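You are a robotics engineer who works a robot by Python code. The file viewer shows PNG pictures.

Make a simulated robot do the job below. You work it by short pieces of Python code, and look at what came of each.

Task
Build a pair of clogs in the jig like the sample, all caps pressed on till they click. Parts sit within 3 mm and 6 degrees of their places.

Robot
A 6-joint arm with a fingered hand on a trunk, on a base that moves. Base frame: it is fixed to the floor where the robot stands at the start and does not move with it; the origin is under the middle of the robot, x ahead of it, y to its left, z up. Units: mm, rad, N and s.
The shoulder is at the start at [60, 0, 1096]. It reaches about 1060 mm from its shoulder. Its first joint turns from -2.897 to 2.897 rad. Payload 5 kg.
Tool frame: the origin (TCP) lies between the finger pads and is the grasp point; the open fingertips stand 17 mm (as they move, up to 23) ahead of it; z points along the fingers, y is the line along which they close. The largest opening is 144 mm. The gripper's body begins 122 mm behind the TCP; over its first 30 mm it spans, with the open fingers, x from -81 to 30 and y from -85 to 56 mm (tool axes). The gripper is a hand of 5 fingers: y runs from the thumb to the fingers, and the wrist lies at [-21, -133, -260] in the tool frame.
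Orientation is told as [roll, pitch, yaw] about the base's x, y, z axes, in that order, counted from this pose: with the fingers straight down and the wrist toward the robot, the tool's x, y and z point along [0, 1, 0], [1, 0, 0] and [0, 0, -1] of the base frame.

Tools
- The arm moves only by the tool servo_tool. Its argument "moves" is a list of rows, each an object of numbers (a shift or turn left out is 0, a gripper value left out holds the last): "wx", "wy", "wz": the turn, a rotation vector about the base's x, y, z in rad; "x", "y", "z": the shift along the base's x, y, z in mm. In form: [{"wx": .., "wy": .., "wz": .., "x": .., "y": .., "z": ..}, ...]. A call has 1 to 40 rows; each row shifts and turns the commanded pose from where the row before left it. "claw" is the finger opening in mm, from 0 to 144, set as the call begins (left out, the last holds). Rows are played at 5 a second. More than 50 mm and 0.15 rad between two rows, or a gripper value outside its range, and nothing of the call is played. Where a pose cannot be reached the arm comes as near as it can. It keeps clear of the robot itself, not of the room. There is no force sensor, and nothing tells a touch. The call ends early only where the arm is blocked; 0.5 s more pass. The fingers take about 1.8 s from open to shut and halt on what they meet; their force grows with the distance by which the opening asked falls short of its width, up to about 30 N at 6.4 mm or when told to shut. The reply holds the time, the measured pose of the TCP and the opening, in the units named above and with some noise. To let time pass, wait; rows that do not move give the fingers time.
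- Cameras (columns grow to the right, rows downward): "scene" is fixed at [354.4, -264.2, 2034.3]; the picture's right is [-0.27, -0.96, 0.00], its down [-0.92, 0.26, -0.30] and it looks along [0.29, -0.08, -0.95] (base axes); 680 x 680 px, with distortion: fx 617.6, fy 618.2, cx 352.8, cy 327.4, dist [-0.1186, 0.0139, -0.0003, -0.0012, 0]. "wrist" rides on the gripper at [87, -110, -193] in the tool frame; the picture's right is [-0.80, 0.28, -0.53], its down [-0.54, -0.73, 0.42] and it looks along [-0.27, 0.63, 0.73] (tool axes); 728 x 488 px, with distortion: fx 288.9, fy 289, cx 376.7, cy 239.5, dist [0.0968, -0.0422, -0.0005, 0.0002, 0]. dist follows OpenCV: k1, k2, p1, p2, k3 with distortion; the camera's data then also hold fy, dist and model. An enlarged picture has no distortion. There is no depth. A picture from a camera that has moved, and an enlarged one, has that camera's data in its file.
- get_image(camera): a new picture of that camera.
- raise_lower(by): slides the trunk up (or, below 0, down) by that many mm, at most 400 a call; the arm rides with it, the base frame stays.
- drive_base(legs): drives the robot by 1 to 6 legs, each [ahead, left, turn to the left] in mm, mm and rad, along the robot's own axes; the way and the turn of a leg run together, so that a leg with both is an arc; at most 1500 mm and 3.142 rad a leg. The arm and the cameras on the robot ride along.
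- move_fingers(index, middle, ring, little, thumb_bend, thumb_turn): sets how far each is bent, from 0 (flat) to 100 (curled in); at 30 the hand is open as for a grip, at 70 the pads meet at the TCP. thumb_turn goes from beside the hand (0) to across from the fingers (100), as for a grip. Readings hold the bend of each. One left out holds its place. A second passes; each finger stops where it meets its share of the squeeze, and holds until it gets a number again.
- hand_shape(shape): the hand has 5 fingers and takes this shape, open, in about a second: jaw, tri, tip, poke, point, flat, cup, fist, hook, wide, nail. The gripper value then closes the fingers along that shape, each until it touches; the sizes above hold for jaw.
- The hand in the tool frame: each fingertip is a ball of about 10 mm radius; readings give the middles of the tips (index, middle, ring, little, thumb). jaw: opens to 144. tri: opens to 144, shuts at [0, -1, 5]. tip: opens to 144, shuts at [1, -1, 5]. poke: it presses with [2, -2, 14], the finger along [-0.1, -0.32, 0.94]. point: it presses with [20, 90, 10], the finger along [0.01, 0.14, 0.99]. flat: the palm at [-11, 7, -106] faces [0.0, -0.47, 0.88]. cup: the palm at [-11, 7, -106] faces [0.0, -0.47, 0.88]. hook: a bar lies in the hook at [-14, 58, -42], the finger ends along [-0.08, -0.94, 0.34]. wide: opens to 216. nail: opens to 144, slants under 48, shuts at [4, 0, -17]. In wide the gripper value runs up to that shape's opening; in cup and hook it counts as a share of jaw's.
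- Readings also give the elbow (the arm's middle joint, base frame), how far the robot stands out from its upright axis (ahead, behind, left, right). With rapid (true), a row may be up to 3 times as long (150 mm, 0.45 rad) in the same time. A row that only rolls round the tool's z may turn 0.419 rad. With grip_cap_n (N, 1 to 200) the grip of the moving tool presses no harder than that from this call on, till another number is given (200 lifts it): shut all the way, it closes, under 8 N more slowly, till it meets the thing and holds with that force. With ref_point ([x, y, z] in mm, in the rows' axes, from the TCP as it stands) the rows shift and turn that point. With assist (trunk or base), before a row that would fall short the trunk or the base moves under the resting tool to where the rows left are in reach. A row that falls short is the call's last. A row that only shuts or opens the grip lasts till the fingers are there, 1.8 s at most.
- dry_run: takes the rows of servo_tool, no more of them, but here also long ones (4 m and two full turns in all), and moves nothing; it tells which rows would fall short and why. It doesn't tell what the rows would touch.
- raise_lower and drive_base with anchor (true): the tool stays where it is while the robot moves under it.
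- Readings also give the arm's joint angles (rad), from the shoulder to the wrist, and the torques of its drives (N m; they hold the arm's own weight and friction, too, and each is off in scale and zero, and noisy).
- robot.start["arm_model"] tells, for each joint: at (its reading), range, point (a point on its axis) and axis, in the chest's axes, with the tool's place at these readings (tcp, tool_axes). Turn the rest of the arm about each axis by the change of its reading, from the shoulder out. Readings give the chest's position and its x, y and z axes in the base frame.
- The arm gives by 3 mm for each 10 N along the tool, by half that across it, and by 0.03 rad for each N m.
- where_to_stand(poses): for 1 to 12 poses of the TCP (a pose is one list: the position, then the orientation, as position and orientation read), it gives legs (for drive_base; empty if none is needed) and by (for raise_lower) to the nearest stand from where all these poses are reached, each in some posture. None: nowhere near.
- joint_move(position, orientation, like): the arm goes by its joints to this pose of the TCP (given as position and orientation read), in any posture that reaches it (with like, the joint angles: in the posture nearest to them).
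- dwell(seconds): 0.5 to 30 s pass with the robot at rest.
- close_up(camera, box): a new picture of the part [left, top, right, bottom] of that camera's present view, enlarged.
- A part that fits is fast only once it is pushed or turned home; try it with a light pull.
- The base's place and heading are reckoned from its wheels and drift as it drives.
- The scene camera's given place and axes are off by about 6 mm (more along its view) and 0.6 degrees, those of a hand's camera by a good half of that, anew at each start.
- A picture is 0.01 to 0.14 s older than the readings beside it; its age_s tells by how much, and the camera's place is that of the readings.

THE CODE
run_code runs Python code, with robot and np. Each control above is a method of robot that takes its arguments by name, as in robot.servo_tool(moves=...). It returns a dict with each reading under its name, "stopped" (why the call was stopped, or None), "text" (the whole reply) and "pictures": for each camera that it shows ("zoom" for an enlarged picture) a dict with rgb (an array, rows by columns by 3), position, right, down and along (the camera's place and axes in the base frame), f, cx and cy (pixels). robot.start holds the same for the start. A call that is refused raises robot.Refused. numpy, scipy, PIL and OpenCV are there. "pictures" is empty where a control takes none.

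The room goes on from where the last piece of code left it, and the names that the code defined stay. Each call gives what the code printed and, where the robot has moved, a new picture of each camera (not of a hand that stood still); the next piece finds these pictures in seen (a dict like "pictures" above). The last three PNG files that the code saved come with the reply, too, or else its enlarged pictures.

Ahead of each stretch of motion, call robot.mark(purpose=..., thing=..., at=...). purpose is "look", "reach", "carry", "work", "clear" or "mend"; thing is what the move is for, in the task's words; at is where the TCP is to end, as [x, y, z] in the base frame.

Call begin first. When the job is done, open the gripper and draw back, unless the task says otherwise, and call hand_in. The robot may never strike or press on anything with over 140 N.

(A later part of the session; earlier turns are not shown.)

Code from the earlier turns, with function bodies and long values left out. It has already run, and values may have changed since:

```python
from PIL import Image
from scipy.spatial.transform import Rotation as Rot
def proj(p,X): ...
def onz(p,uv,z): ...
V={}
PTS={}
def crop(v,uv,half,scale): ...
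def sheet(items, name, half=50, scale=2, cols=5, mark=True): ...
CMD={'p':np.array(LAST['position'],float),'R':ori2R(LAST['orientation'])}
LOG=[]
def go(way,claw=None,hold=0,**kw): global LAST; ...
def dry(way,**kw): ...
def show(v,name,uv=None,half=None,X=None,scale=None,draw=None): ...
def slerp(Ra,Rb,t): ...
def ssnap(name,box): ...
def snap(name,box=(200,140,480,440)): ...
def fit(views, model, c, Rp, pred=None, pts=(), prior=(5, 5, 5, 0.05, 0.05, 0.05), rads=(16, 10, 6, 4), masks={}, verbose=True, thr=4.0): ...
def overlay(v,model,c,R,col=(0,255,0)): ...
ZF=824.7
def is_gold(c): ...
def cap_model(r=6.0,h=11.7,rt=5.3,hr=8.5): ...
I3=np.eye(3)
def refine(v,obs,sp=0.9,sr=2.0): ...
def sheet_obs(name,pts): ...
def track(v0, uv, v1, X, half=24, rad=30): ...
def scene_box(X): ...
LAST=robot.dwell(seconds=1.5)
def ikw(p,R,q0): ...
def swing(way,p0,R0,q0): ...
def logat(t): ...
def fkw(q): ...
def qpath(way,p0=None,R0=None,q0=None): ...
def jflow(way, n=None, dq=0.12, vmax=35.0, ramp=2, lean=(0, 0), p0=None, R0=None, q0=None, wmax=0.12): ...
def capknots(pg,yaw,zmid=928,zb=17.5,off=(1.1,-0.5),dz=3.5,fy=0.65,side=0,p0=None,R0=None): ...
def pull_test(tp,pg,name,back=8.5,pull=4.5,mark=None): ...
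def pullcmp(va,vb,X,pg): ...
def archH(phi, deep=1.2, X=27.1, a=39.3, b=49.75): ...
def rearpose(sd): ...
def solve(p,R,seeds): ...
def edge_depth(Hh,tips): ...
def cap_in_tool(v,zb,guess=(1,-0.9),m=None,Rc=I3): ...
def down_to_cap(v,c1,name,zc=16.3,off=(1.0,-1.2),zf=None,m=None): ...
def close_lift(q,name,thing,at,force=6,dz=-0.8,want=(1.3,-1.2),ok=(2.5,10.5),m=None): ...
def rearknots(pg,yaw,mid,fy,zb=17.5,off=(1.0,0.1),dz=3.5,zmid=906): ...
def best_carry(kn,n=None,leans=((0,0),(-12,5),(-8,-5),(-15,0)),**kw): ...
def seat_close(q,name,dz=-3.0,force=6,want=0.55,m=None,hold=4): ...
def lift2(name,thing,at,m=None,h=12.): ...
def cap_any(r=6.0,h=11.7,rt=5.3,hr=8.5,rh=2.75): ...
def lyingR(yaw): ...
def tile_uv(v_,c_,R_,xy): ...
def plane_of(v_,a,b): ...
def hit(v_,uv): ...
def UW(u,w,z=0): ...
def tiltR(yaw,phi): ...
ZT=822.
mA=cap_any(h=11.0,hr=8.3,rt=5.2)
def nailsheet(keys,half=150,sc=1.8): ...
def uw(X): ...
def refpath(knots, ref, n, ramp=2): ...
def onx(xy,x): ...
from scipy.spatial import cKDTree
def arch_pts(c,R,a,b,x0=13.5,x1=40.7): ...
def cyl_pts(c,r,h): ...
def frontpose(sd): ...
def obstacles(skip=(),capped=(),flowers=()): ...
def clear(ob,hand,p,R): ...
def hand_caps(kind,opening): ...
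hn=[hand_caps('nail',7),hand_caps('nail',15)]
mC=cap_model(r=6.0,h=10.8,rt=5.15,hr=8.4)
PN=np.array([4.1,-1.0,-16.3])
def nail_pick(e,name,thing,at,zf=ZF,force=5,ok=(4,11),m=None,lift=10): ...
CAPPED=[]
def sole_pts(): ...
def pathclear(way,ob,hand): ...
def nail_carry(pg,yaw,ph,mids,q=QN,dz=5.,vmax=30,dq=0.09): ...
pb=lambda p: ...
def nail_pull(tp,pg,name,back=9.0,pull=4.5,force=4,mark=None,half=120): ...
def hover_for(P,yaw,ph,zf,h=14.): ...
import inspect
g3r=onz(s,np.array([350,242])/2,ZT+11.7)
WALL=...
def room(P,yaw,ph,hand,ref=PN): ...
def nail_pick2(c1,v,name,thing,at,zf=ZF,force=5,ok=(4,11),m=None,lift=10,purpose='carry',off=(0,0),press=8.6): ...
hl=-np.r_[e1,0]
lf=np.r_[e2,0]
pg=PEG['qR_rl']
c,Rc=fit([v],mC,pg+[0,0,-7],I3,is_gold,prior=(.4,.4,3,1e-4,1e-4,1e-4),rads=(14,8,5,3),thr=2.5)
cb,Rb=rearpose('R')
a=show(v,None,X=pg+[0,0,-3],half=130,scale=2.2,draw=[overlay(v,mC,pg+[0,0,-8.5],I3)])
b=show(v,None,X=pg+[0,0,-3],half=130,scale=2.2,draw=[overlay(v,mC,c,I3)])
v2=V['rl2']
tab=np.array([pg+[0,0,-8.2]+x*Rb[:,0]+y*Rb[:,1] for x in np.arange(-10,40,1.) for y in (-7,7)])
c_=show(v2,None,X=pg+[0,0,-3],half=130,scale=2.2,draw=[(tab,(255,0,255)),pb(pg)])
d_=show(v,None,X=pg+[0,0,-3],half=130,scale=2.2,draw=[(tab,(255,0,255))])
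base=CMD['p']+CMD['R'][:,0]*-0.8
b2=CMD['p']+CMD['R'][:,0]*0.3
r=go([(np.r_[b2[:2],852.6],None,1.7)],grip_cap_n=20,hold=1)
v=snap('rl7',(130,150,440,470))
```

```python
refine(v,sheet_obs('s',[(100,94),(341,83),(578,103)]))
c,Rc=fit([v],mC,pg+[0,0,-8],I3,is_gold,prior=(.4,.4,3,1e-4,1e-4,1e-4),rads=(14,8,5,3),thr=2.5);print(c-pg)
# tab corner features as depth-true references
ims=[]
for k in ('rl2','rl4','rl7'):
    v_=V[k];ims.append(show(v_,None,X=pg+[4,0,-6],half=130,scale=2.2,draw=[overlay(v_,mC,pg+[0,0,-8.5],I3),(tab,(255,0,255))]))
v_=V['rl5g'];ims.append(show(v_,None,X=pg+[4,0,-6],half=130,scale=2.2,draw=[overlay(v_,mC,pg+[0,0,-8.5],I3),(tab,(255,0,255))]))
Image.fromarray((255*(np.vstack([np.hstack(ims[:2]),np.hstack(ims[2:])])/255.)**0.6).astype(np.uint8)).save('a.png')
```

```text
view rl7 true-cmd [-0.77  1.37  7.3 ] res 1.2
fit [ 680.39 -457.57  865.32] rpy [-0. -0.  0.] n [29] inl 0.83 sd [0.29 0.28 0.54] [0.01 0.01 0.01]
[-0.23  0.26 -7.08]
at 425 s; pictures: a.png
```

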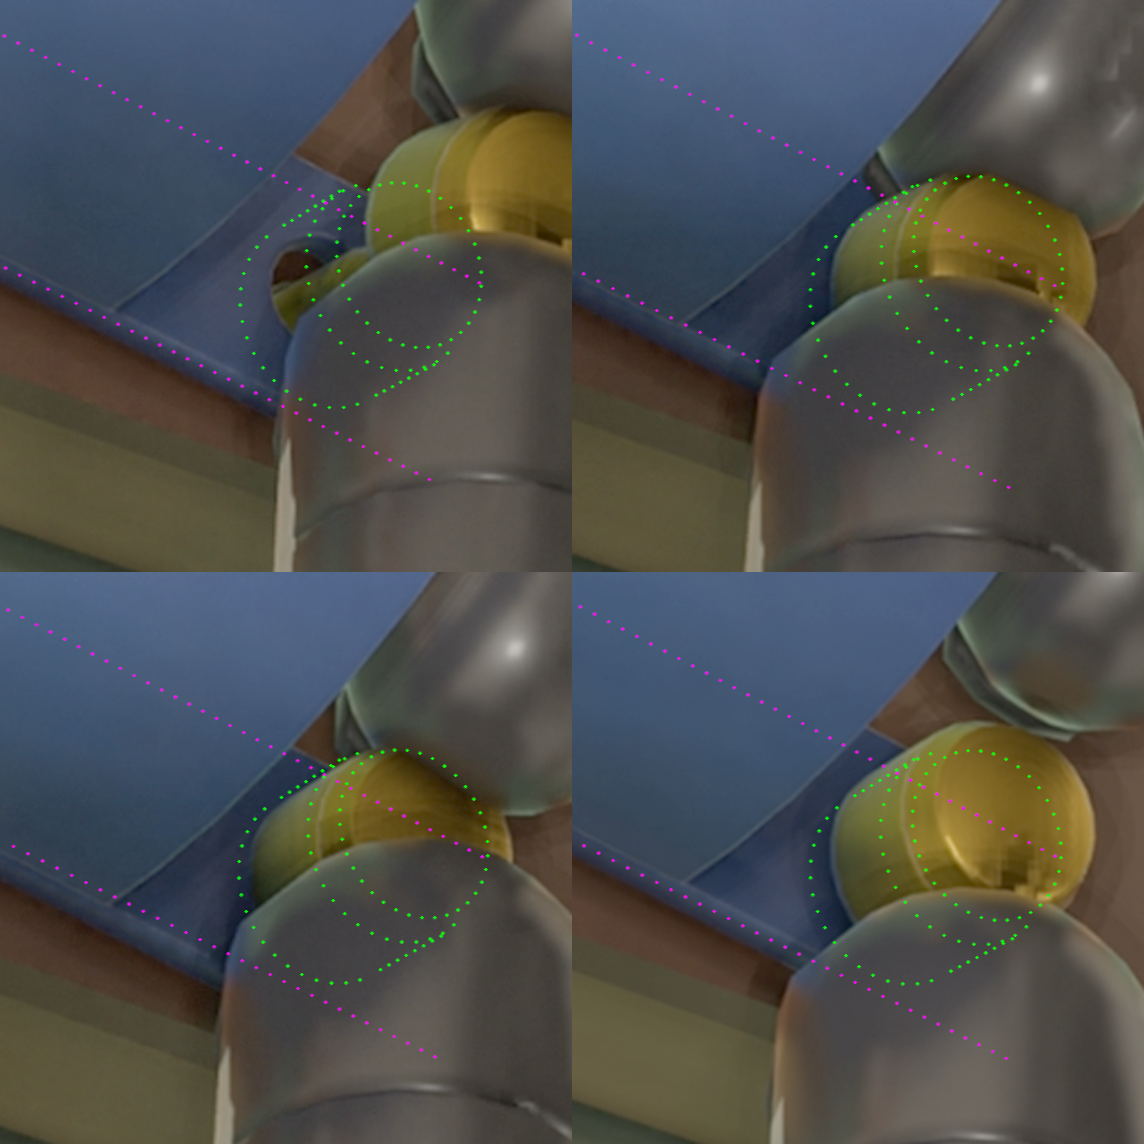

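```python
tp7=np.r_[CMD['p'][:2],867.3]
nail_pull(tp7,pg,'rlp',back=9.2,pull=4.5,mark=pg+[0,0,-8.2]+13.5*Rb[:,0]+6*Rb[:,1])
```

```text
t 425.7 cmd [ 677.4 -456.9  858.1] meas-cmd [-1.5 -0.7  1.4] [-6.  1. -7.] open 6.5 stop None tq [-2.09, -21.85, 0.44, -7.66, -1.41, 0.06, -0.02]
t 426.7 cmd [ 677.4 -456.9  862.8] meas-cmd [-0.1  0.7 -1.1] [-2.  1. -5.] open 6.3 stop None tq [-1.68, -23.94, -0.1, -8.76, -2.62, 0.23, 0.04]
[4.7, 13.3, -15.9] [3.9, -13.4, -18.2]
tracked 0.97
at 427 s; pictures: scene, wrist, cmp.png
```

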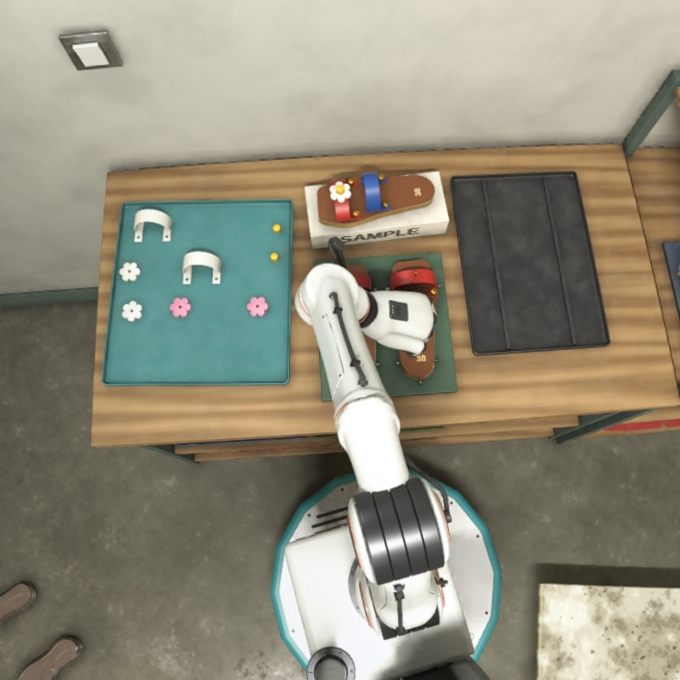

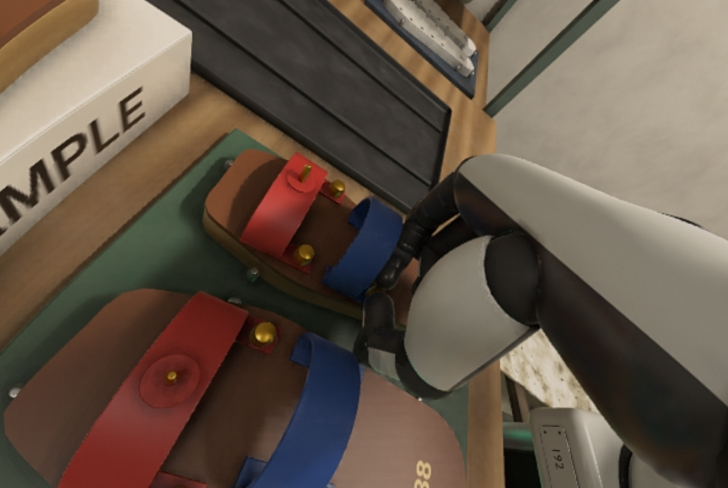

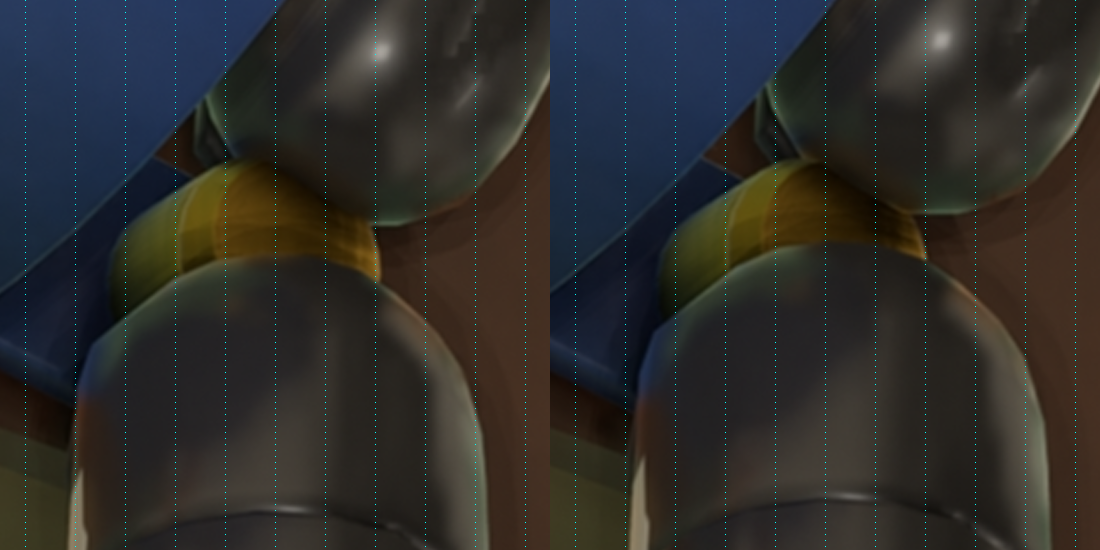

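```python
va=V['rlpa']
r=go([(CMD['p']+[0,0,3.0],None,1.5)]);print(r['fingertips'][0],r['fingertips'][4])
vb=snap('rlpc',(300,240,440,350))
X=pg+[0,0,-8.2]+13.5*Rb[:,0]+6*Rb[:,1];ua=proj(va,X)[0];ub,sc=track(va,ua,vb,X,45,30);print(sc)
d=proj(va,pg)[0]-ua;k=275/120
a=crop(va,ua+d,120,k);b=crop(vb,ub+d,120,k)
for im in (a,b):
    for x in range(25,550,50): im[::6,x]=(0,255,255)
Image.fromarray((255*(np.hstack([a,b])/255.)**0.7).astype(np.uint8)).save('cmp.png')
```

```text
t 427.7 cmd [ 677.4 -456.9  865.8] meas-cmd [-0.6 -0.5  0. ] [-4.  1. -5.] open 5.6 stop None tq [-1.2, -23.83, 0.07, -8.42, -2.9, 0.03, 0.09]
[4.7, 13.3, -15.9] [3.9, -13.4, -18.2]
0.9422928690910339
at 428 s; pictures: scene, wrist, cmp.png
```

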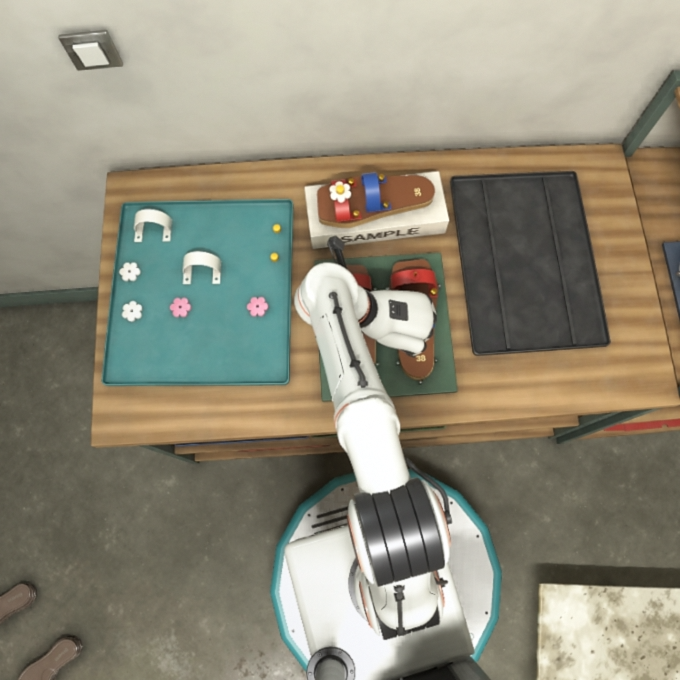

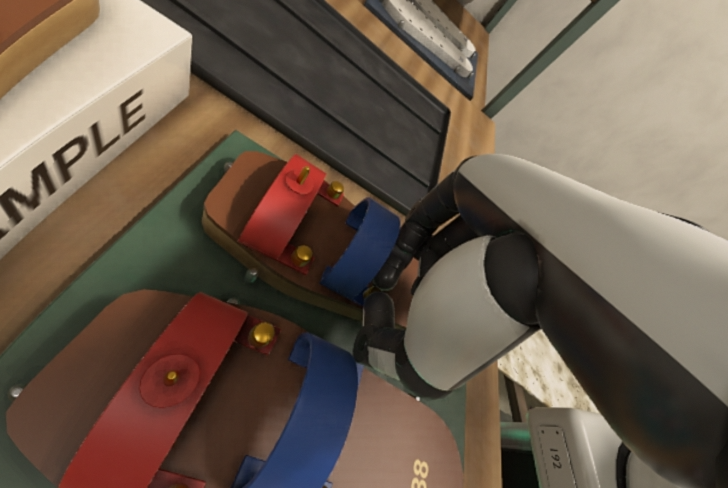

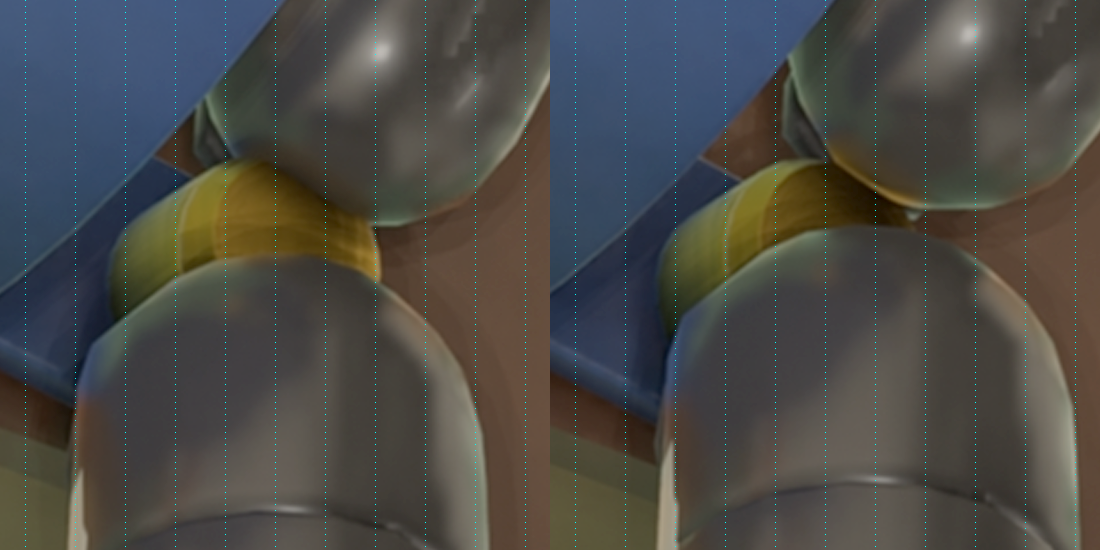

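```python
CAPPED.append('qR_rl')
ob=obstacles(capped=CAPPED)
G3=np.r_[g3r[:2],ZT+11];R3=tiltR(-15,11);hov=G3+[0,0,15]-R3@PN-[0,0.6,0]
p0,R0=CMD['p'],CMD['R'];R1=tiltR(-15,0)
for kn in ([(p0+[0,0,12]+hl*5,R0,9),(np.array([654,-420,890.]),slerp(R0,R1,0.06),26),(np.array([660,-330,893.]),slerp(R0,R1,0.35)),(np.array([725,-262,885.]),tiltR(-24,7)),(hov+lf*4+[-10,2,14],R3,22),(hov,R3,10)],
           [(p0+[0,0,12]+hl*5,R0,9),(np.array([654,-420,890.]),slerp(R0,R1,0.05),26),(np.array([668,-325,893.]),tiltR(-80,2)),(np.array([740,-265,880.]),tiltR(-32,9)),(hov+lf*4+[-8,2,12],tiltR(-17,11),22),(hov,R3,10)]):
    way=jflow(kn,dq=0.11,vmax=38);print(len(way),pathclear(way,ob,hn[1]),min(clear(WALL,hn[1],w[0],w[1]) for w in way))
print(dry(way))
for dz in (0,-2): print(room(G3+[0,0,dz],-15,11,hn[1]),room(G3+[0,0,dz],-15,11,hn[0]))
```

```text
22 ((1.6, 'tIP', 'blueL'), [1.6, 7.6, 22.4, 30.3, 37.0, 31.8, 25.6, 21.6, 17.1, 15.9, 20.3, 25.7, 32.6, 38.2, 41.8, 47.0, 46.5, 39.8, 30.0, 22.0, 16.0, 13.3]) (13.0, 'iDIP', 'wall')
21 ((1.6, 'tIP', 'blueL'), [1.6, 6.9, 19.8, 30.7, 36.0, 30.2, 22.4, 15.1, 9.3, 14.0, 20.6, 29.9, 36.8, 39.6, 42.8, 44.1, 38.5, 29.4, 21.7, 16.1, 13.3]) (13.0, 'iDIP', 'wall')
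every row is in reach
fingertips at the last pose, as now bent (base frame): [[808.0, -282.0, 847.0], [790.0, -282.0, 912.0], [781.0, -302.0, 926.0], [775.0, -316.0, 936.0], [782.0, -276.0, 849.0]]
[(3.2, 'lPIP', 'redL'), (22.4, 'lPIP', 'sole'), (21.4, 'rmid', 'jigpin'), (6.0, 'iDIP', 'wall')] [(4.0, 'lPIP', 'redL'), (23.4, 'lPIP', 'sole'), (20.6, 'rPIP', 'jigpin'), (5.9, 'imid', 'wall')]
[(1.9, 'lPIP', 'redL'), (20.6, 'lPIP', 'sole'), (19.6, 'rmid', 'jigpin'), (5.4, 'imid', 'wall')] [(2.6, 'lPIP', 'redL'), (21.6, 'lPIP', 'sole'), (18.9, 'rPIP', 'jigpin'), (5.3, 'imid', 'wall')]
at 428 s; pictures: scene, wrist
```

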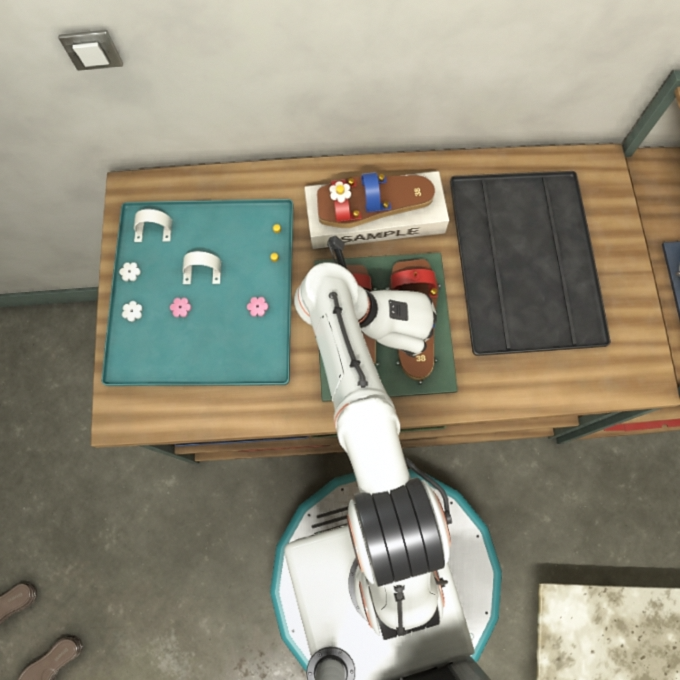

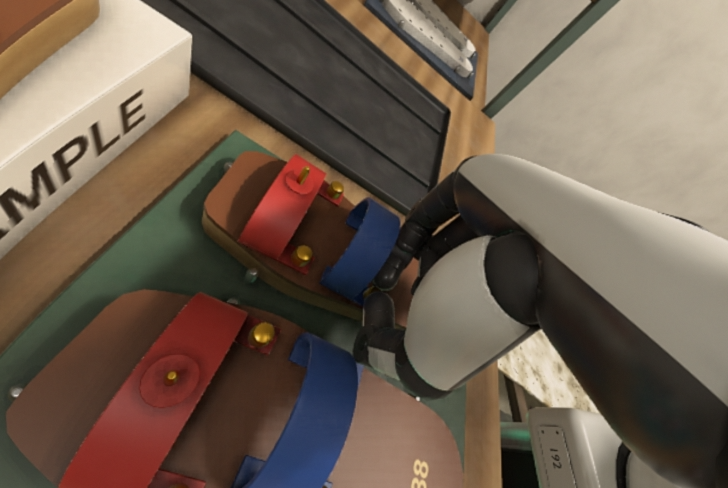

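```python
kn=[(p0+[0,0,12]+hl*5,R0,9),(np.array([654,-420,890.]),slerp(R0,R1,0.06),26),(np.array([660,-330,893.]),slerp(R0,R1,0.35)),(np.array([725,-262,885.]),tiltR(-24,7)),(hov+lf*4+[-10,2,14],R3,22),(hov,R3,10)]
way=jflow(kn,dq=0.11,vmax=38)
robot.mark(purpose='clear',thing='gold cap on the right clog',at=list(map(float,way[1][0])))
go([],claw=13,hold=1)
go(way[:2])
robot.mark(purpose='mend',thing='fallen gold cap',at=list(map(float,G3-R3@PN)))
go(way[2:],claw=21)
v=snap('g3h',(300,240,430,360))
RU=np.diag([1,-1,-1.]);cU=np.r_[g3r[:2],ZT+11.7]
c3,_=fit([v],mA,cU,RU,None,prior=(2,2,.01,1e-4,1e-4,1e-4),rads=(10,6,4,3),thr=2.5)
show(v,'a',X=cU-[0,0,4],half=150,draw=[overlay(v,mA,c3,RU)])
print(c3-(v['tp']+v['tR']@PN))
```

```text
t 429.0 cmd [ 677.4 -456.9  865.8] meas-cmd [-0.5 -0.8  0.3] [-4.  1. -5.] open 12.7 stop None tq [-1.96, -23.42, 0.03, -8.71, -2.51, 0.11, 0.19]
t 429.8 cmd [ 672.1 -455.6  878.4] meas-cmd [-1.2  0.1 -0.9] [-2. -1. -6.] open 13.2 stop None tq [-1.91, -22.38, 0.57, -8.07, -2.52, 0.17, 0.05]
t 434.3 cmd [ 794.7 -287.   832.8] meas-cmd [-1.5  1.3 -1.7] [ 1.  2. -2.] open 20.4 stop None tq [-1.79, -26.82, -0.08, -8.85, -1.58, -0.53, 0.16]
fit [ 795.07 -277.87  833.7 ] rpy [180.  -0.  -0.] n [92] inl 0.67 sd [0.07 0.07 0.01] [0.01 0.01 0.01]
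[  1.84  -0.   -13.18]
at 434 s; pictures: scene, wrist, a.png
```

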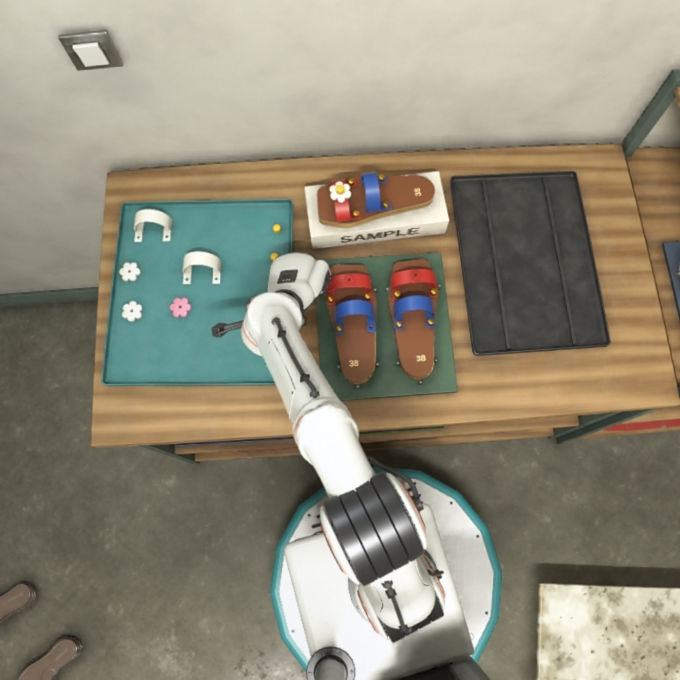

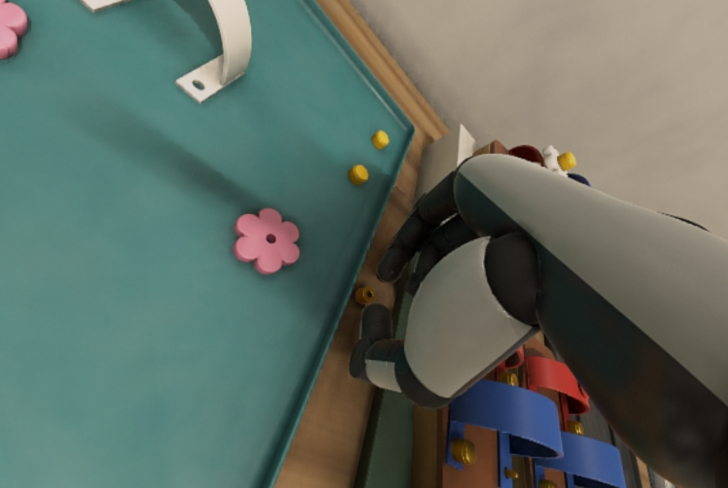

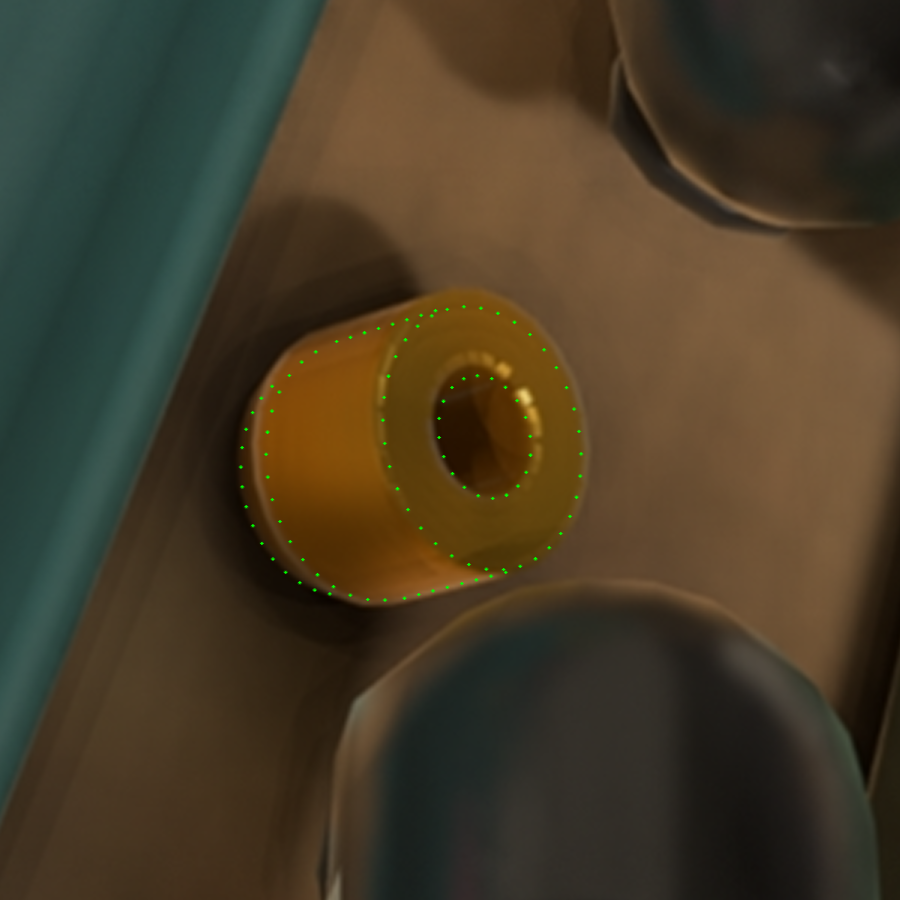

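```python
G=CMD['p']+[2.15,-0.1,0];G[2]=ZT+8.8-(CMD['R']@PN)[2]
r=go([(G+[0,0,11],None,5),(G+[0,0,3],None,3),(G,None,1.5)])
if LOG[-1][3][2]<-0.3: r=go([(CMD['p']+[0,0,-1.2],None,1.5)])
r=go([],claw=0,grip_cap_n=5,hold=4);print(r['fingertips'][0],r['fingertips'][4])
snap('g3pa',(310,250,440,350));nailsheet(['g3pa','g7va'])
P0=CMD['p']+CMD['R']@PN
way=refpath([(P0,-15,11,0),(P0+[0,0.5,13],-15,12,0.6),(UW(75,-20,ZF+25),-15,20,0.6),(UW(35,20,ZF+24),-15,40,1.0),(UW(5,55,ZF+17),-15,58,0.9),(UW(0,60,ZF+13.5),-15,63,0.5)],PN,16)
FL=(cKDTree(np.vstack([cyl_pts(np.r_[PTS[k][:2],ZF],r_,8) for k in ('fP1','fP2') for r_ in (23,12)])),['pink']*99999)
print(dry(way));print([clear(WALL,hn[0],w[0],w[1])[0] for w in way]);print([clear(FL,hn[0],w[0],w[1])[0] for w in way]);print(pathclear(way,ob,hn[0]))
print([round(float(((hn[0][0]@w[1].T+w[0])[:,2]-hn[0][1]).min()-ZF),1) for w in way])
```

```text
t 435.9 cmd [ 796.9 -287.1  815.6] meas-cmd [-1.5  1.2  1.1] [-1.  0. -2.] open 20.9 stop None tq [-0.97, -24.33, -0.15, -8.37, -0.98, -0.4, 0.11]
t 437.6 cmd [ 796.9 -287.1  815.6] meas-cmd [-2.4 -0.   0.1] [-1.  1. -2.] open 9.2 stop None tq [-2.04, -25.01, 0.41, -8.02, -1.03, -0.24, 0.04]
[5.6, 12.9, -16.7] [3.2, -15.7, -17.8]
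every row is in reach
fingertips at the last pose, as now bent (base frame): [[749.0, -167.0, 837.0], [744.0, -116.0, 880.0], [739.0, -116.0, 905.0], [739.0, -117.0, 924.0], [721.0, -159.0, 839.0]]
[6.3, 7.4, 8.9, 8.6, 7.2, 5.8, 7.9, 14.1, 22.0, 30.5, 40.2, 50.0, 57.5, 61.3, 63.6, 63.9]
[55.5, 55.8, 56.2, 53.5, 47.0, 39.3, 30.2, 20.2, 11.4, 5.7, 4.9, 2.1, 2.0, 5.5, 7.4, 7.6]
((4.5, 'lPIP', 'redL'), [4.5, 9.2, 13.4, 19.9, 31.6, 42.9, 56.0, 70.7, 85.5, 100.5, 117.3, 133.8, 146.8, 151.9, 155.3, 155.9])
[-0.8, 4.8, 9.0, 12.2, 14.5, 14.8, 14.7, 14.4, 14.1, 13.6, 11.6, 9.0, 6.5, 4.5, 2.7, 1.9]
at 438 s; pictures: scene, wrist, cmp.png
```

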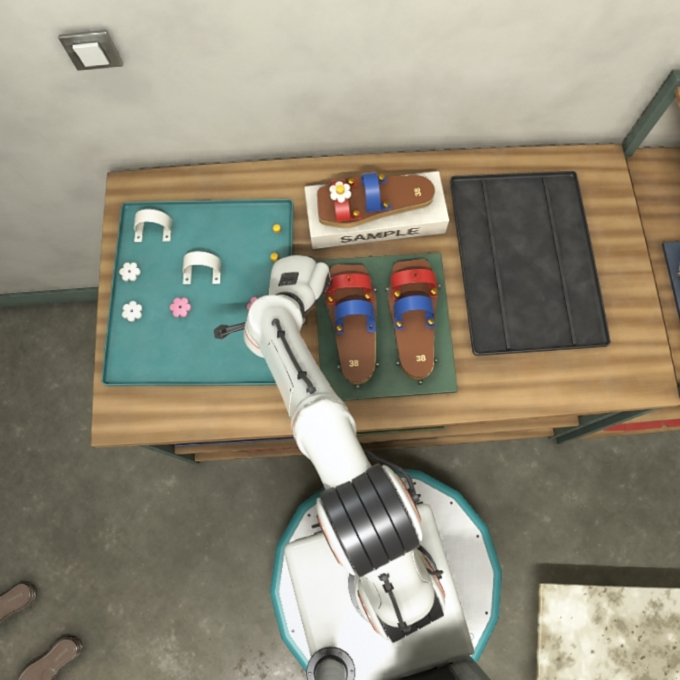

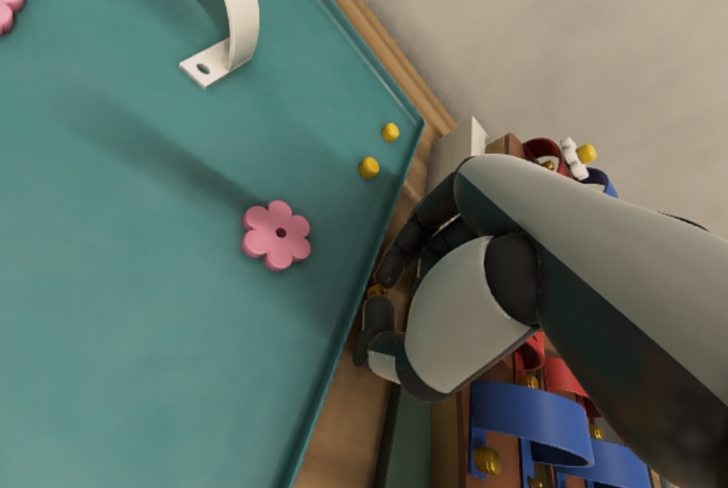

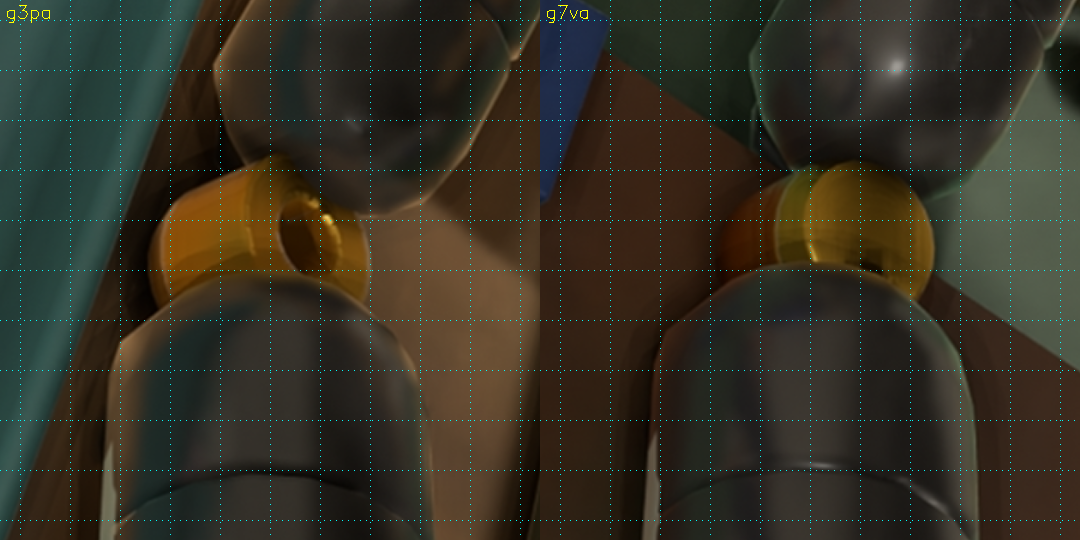

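```python
way=refpath([(P0,-15,11,0),(P0+[0,0.5,13],-15,12,0.6),(UW(68,-22,ZF+25),-15,19,0.7),(UW(20,12,ZF+24),-15,38,1.1),(UW(-5,52,ZF+17.5),-15,58,0.9),(UW(-7,60,ZF+13.5),-15,63,0.5)],PN,16)
fl=[clear(FL,hn[0],w[0],w[1])[0] for w in way];print(fl,min(clear(WALL,hn[0],w[0],w[1]) for w in way),pathclear(way,ob,hn[0])[0]);assert min(fl)>7
robot.mark(purpose='mend',thing='fallen gold cap, to lay it on its side in the tray',at=list(map(float,way[-1][0])))
r=go(way);print(r['fingertips'][0],r['fingertips'][4])
v=snap('g3pb',(290,230,440,350));s=ssnap('fl5',(225,315,285,375));Pn=v['tp']+v['tR']@PN
a=show(s,None,X=Pn,half=60,scale=5)
u=proj(v,Pn)[0];b=crop(v,u,120,2.5).astype(float);b=(255*(b/255)**0.55).astype(np.uint8)
Image.fromarray(np.hstack([a,b])).save('a.png')
```

```text
[55.5, 55.9, 56.2, 53.9, 48.8, 42.3, 34.8, 27.2, 20.3, 13.6, 8.9, 8.4, 10.7, 11.6, 12.8, 13.0] (6.0, 'idist', 'wall') (4.7, 'lPIP', 'redL')
t 441.3 cmd [ 726.5 -178.6  834.5] meas-cmd [-2.6  0.7 -0.9] [-6. -1. -1.] open 7.7 stop None tq [-0.08, -33.32, 1.46, -5.89, -3.04, 0.44, 0.31]
[4.6, 13.7, -16.2] [2.9, -15.7, -17.4]
at 441 s; pictures: scene, wrist, a.png
```

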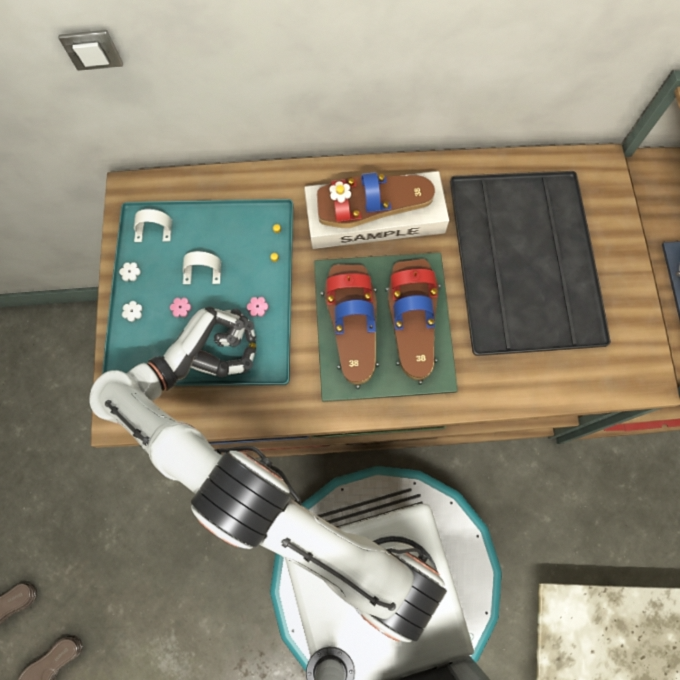

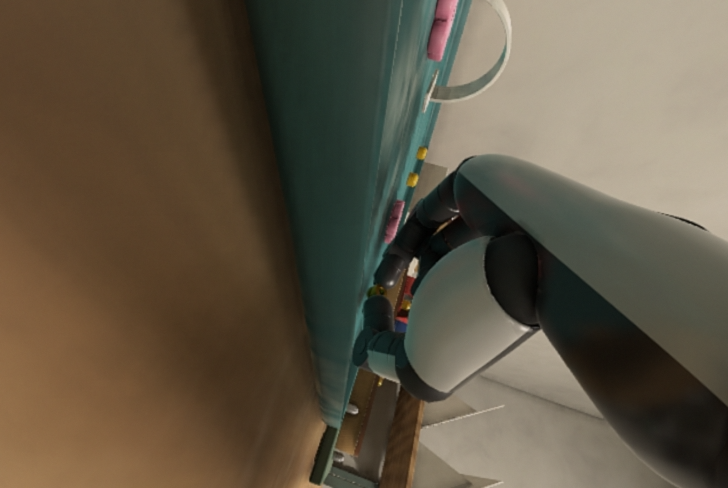

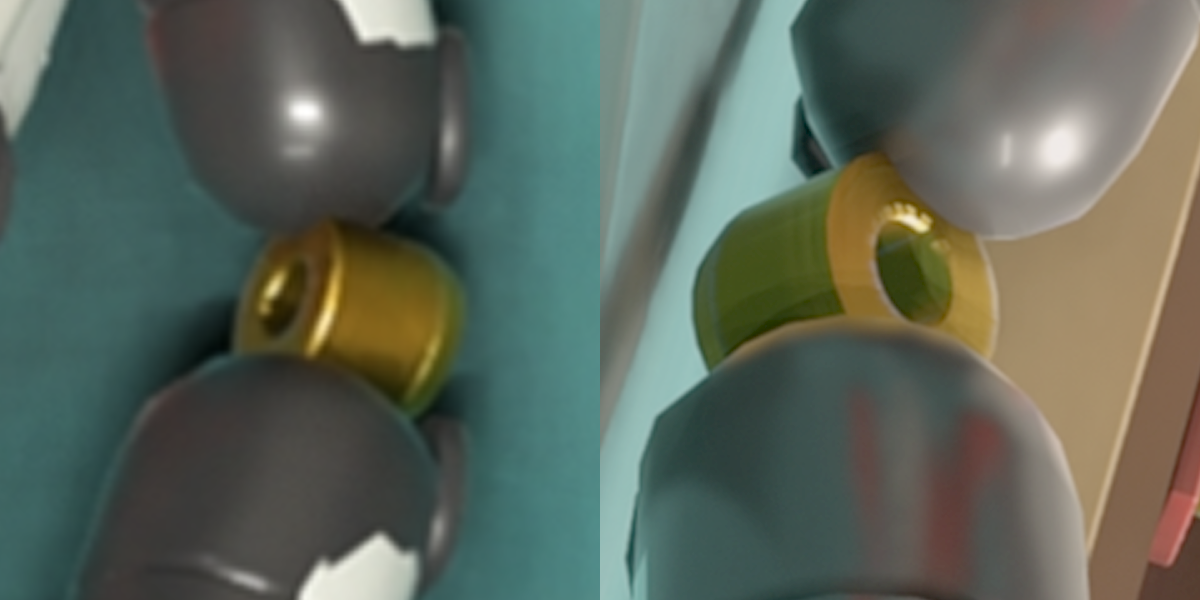

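```python
go([(CMD['p']+[0,0,-1.2],None,1.5)])
r=go([],claw=22,hold=2)
v=snap('g3pc',(290,230,440,350));s=ssnap('fl6',(225,315,285,375));Pn=v['tp']+v['tR']@PN
a=show(s,None,X=Pn,half=60,scale=5)
u=proj(v,Pn)[0];b=crop(v,u,120,2.5).astype(float);b=(255*(b/255)**0.55).astype(np.uint8)
Image.fromarray(np.hstack([a,b])).save('a.png')
```

```text
t 441.9 cmd [ 726.5 -178.6  833.3] meas-cmd [-0.1  1.3 -1.3] [-4. -2. -1.] open 7.7 stop None tq [-1.42, -33.24, 0.67, -6.94, -3.28, 0.5, 0.26]
t 443.6 cmd [ 726.5 -178.6  833.3] meas-cmd [-0.1  1.2 -1.2] [-4. -2. -1.] open 21.6 stop None tq [-0.91, -32.88, 0.78, -7.12, -3.23, 0.55, 0.3]
at 444 s; pictures: scene, wrist, a.png
```

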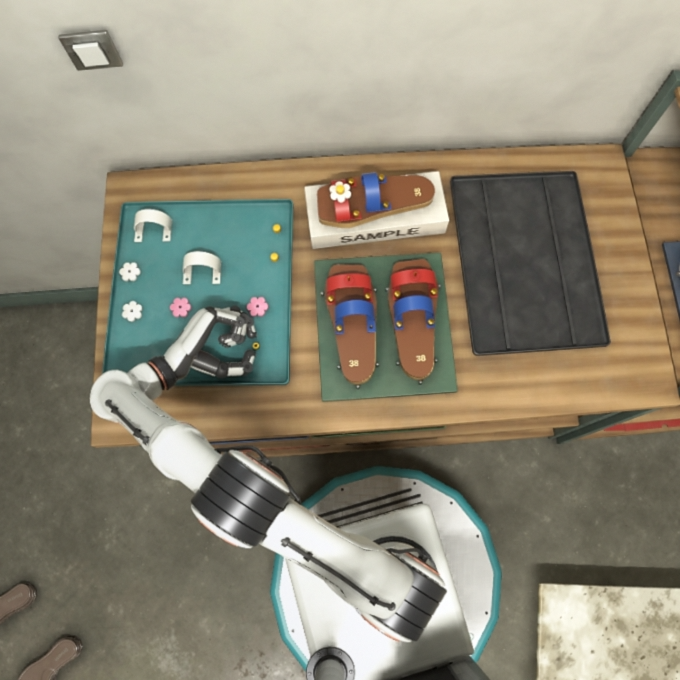

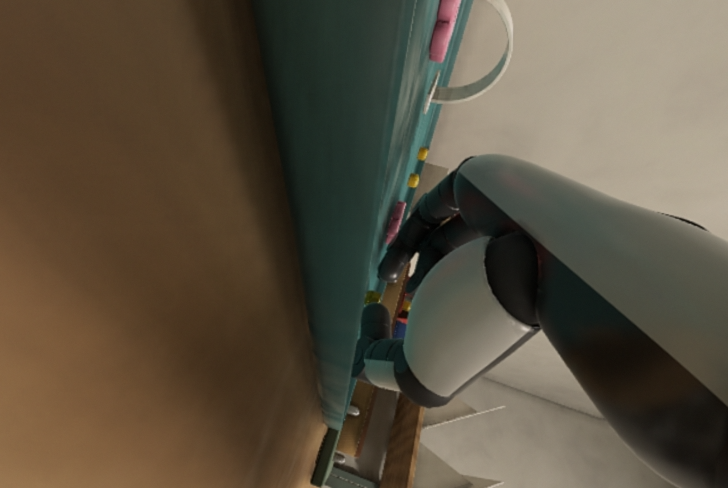

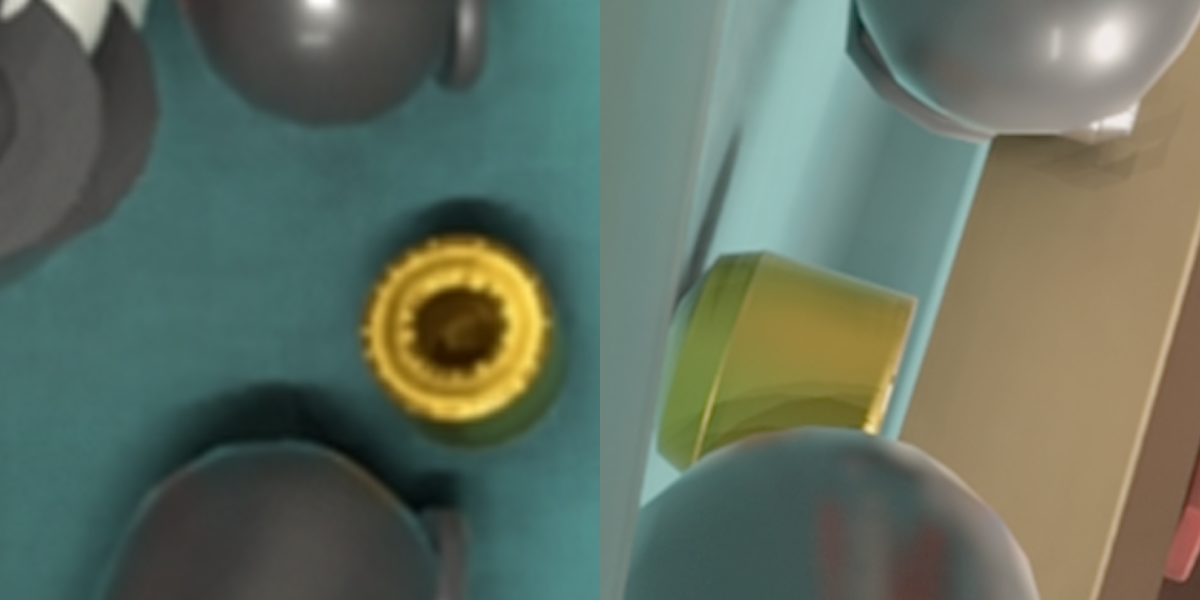

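```python
us=proj(s,Pn)[0];c3=onz(s,us+(np.array([458,328.])-300)/5,ZF+11.7);print(c3,uw(c3))
PH0=-25;Rg=tiltR(-15,PH0)
print(room(np.r_[c3[:2],ZF+10.5],-15,PH0,hn[1]),clear(FL,hn[1],np.r_[c3[:2],ZF+10.5]-Rg@PN,Rg))
P1=CMD['p']+CMD['R']@PN;Pc=np.r_[c3[:2],ZF]-[0,0.8,0]
way=refpath([(P1,-15,63,0),(P1+[-0.5,-2,7],-15,52,0.5),(Pc+[0,1,22],-15,15,1.4),(Pc+[0,0,22],-15,PH0,1.4)],PN,15)
print(dry(way));print([round(float(((hn[1][0]@w[1].T+w[0])[:,2]-hn[1][1]).min()-ZF),1) for w in way],pathclear(way,ob,hn[1])[0])
robot.mark(purpose='mend',thing='fallen gold cap, still upside-down',at=list(map(float,Pc+[0,0,11]-Rg@PN)))
go(way)
v=snap('g3i',(300,240,430,360))
mA2=cap_any(r=6.25,h=11.7,rt=5.3,hr=8.6,rh=2.9)
c3,_=fit([v],mA2,c3,RU,None,prior=(2,2,.01,1e-4,1e-4,1e-4),rads=(14,10,6,4,3),thr=2.5)
show(v,'a',X=c3-[0,0,4],half=150,draw=[overlay(v,mA2,c3,RU)])
print(c3-(v['tp']+v['tR']@PN))
```

```text
[ 724.41 -171.34  836.4 ] [ -9.9  50.1 836.4]
[(42.5, 'palm-', 'blueL'), (49.9, 'palm-', 'sole'), (78.5, 'palm-', 'jigpin'), (7.5, 'rPIP', 'wall')] (11.9, 'imid', 'pink')
would fall short: row 15 (row 15: the arm can't take that pose from this posture; short by 1.0 mm and 0.07 rad; another posture of the arm reaches the last pose; with assist the robot looks for a place from which the rows are in reach)
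fingertips at the last pose, as now bent (base frame): [[745.0, -178.0, 844.0], [708.0, -207.0, 886.0], [698.0, -229.0, 885.0], [691.0, -247.0, 887.0], [701.0, -168.0, 846.0]]
[3.3, 7.3, 9.3, 10.6, 11.6, 12.0, 12.3, 12.5, 12.5, 12.5, 12.5, 12.5, 12.5, 12.3, 12.2] (45.6, 'palm-', 'blueL')
t 447.3 cmd [ 726.2 -169.3  830.2] meas-cmd [-1.7 -0.8 -0.7] [-63.  12.   1.] open 21.6 stop None tq [-2.26, -19.7, 0.66, -8.52, -0.01, -1.18, -0.06]
fit [ 723.84 -171.83  836.4 ] rpy [180.  -0.  -0.] n [70] inl 0.71 sd [0.09 0.06 0.01] [0.01 0.01 0.01]
[ 1.34 -0.56 -7.64]
at 447 s; pictures: scene, wrist, a.png
```

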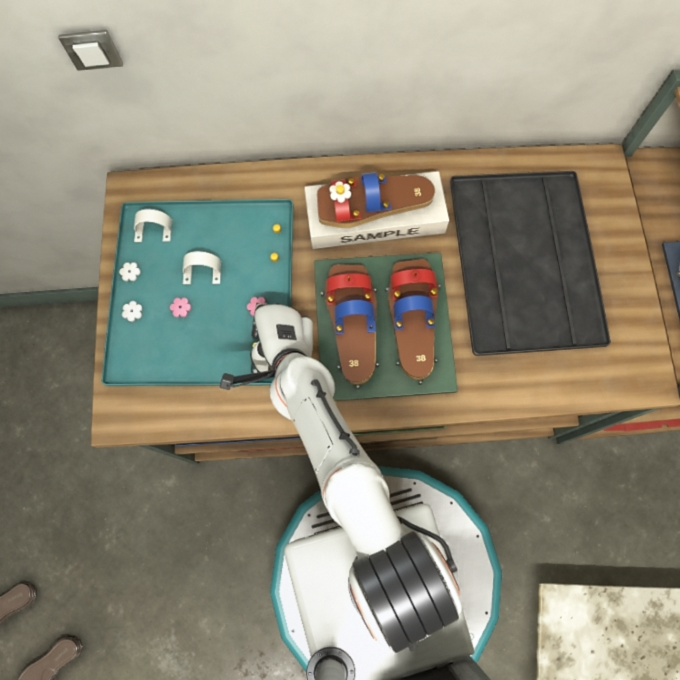

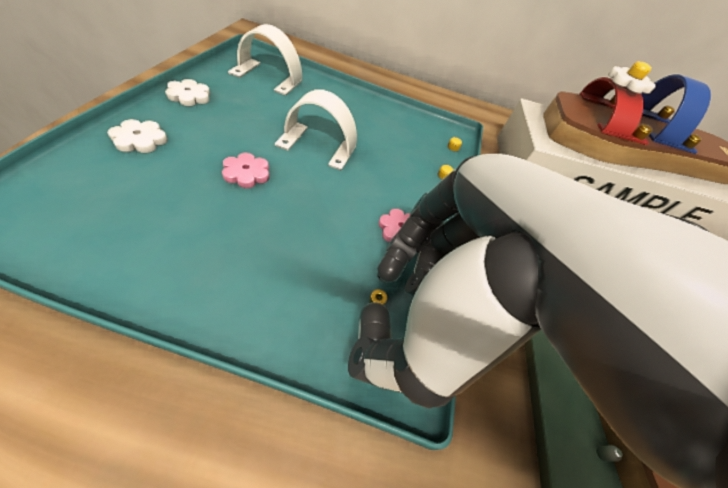

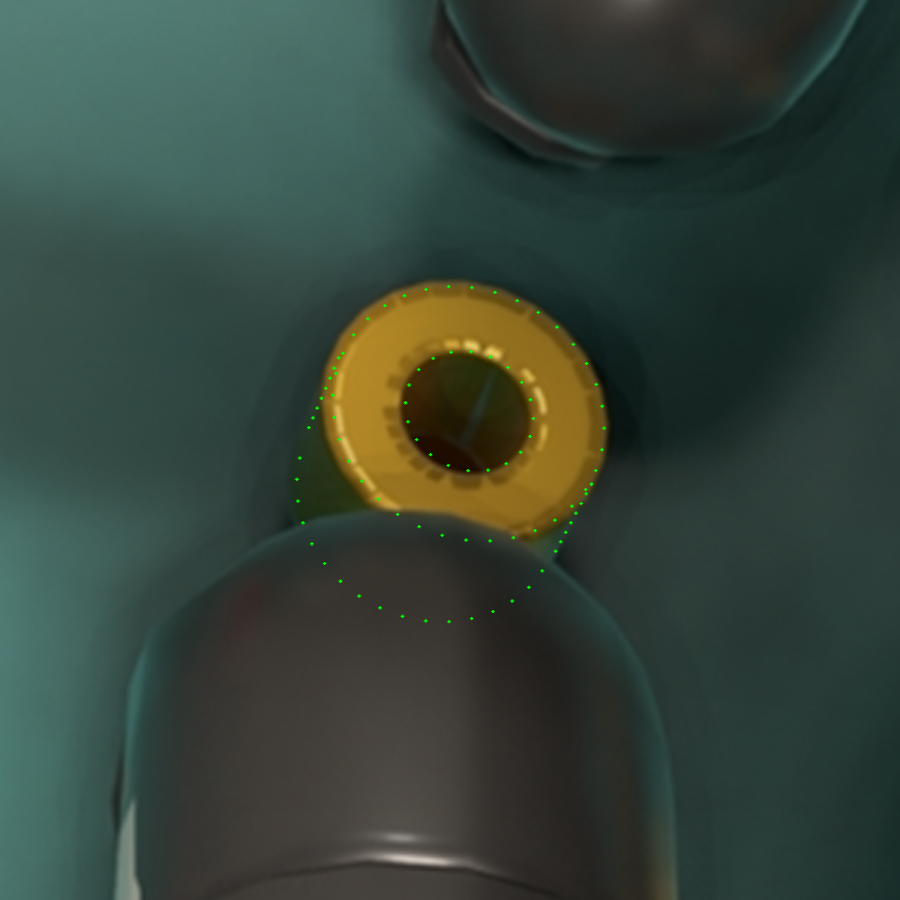

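```python
print(LAST['text']);print(robot.start['arm_model']['range'])
print(robot.dry_run(moves=[dict(x=0.)])['text'])
print(robot.dry_run(moves=[dict(z=-11.)])['text'])
print(v['tp'],v['cp'],Rot.from_matrix(v['tR']@tiltR(-15,-21.3).T).as_rotvec())
```

```text
time_s: 447.3
position: [724.5, -170.1, 829.5]
orientation: [0.372, -0.005, -0.261]
opening: 21.6
shape: nail
bend: [72.0, 93.0, 95.0, 96.0, 50.0, 100.0]
fingertips: [[2.8, 22.2, -15.2], [-13.1, -6.5, -66.8], [-34.7, -10.0, -77.6], [-52.3, -10.8, -87.2], [2.3, -22.0, -17.4]]
joint angles: [-0.183, 0.033, 0.0, 2.367, -0.703, 0.007, 1.278]
joint torques: [-2.26, -19.7, 0.66, -8.52, -0.01, -1.18, -0.06]
elbow: [262.7, -301.6, 1339.7]
out of reach, approached as far as the arm can: row 15 (row 15: the arm can't take that pose from this posture; short by 1.0 mm and 0.07 rad)
joints allow a turn about the tool's z of: [0.0, 0.0]
trunk travel left (down, up): [-395.0, 195.0]
robot x, y, heading: [151.7, -312.0, 0.005]
stands out: [649.0, 319.0, 319.0, 319.0]
chest position: [153.9, -313.9, 986.4]
chest axes: [[1.0, 0.0068, -0.0006], [-0.0068, 1.0, -0.0006], [0.0006, 0.0006, 1.0]]
[[-2.86234, 2.86234], [-1.46608, 2.05949], [0.0, 0.0], [0.03491, 2.56563], [-2.86234, 2.86234], [-2.86234, 2.86234], [-3.00197, 3.00197]]
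every row is in reach
fingertips at the last pose, as now bent (base frame): [[745.0, -178.0, 844.0], [709.0, -204.0, 886.0], [699.0, -226.0, 889.0], [693.0, -244.0, 891.0], [702.0, -168.0, 846.0]]
every row is in reach
fingertips at the last pose, as now bent (base frame): [[745.0, -178.0, 833.0], [709.0, -204.0, 875.0], [699.0, -226.0, 878.0], [693.0, -244.0, 880.0], [702.0, -168.0, 835.0]]
[ 724.12 -169.51  827.37] [ 726.19 -169.33  830.19] [-0.   -0.01 -0.  ]
at 447 s; pictures: scene, wrist
```

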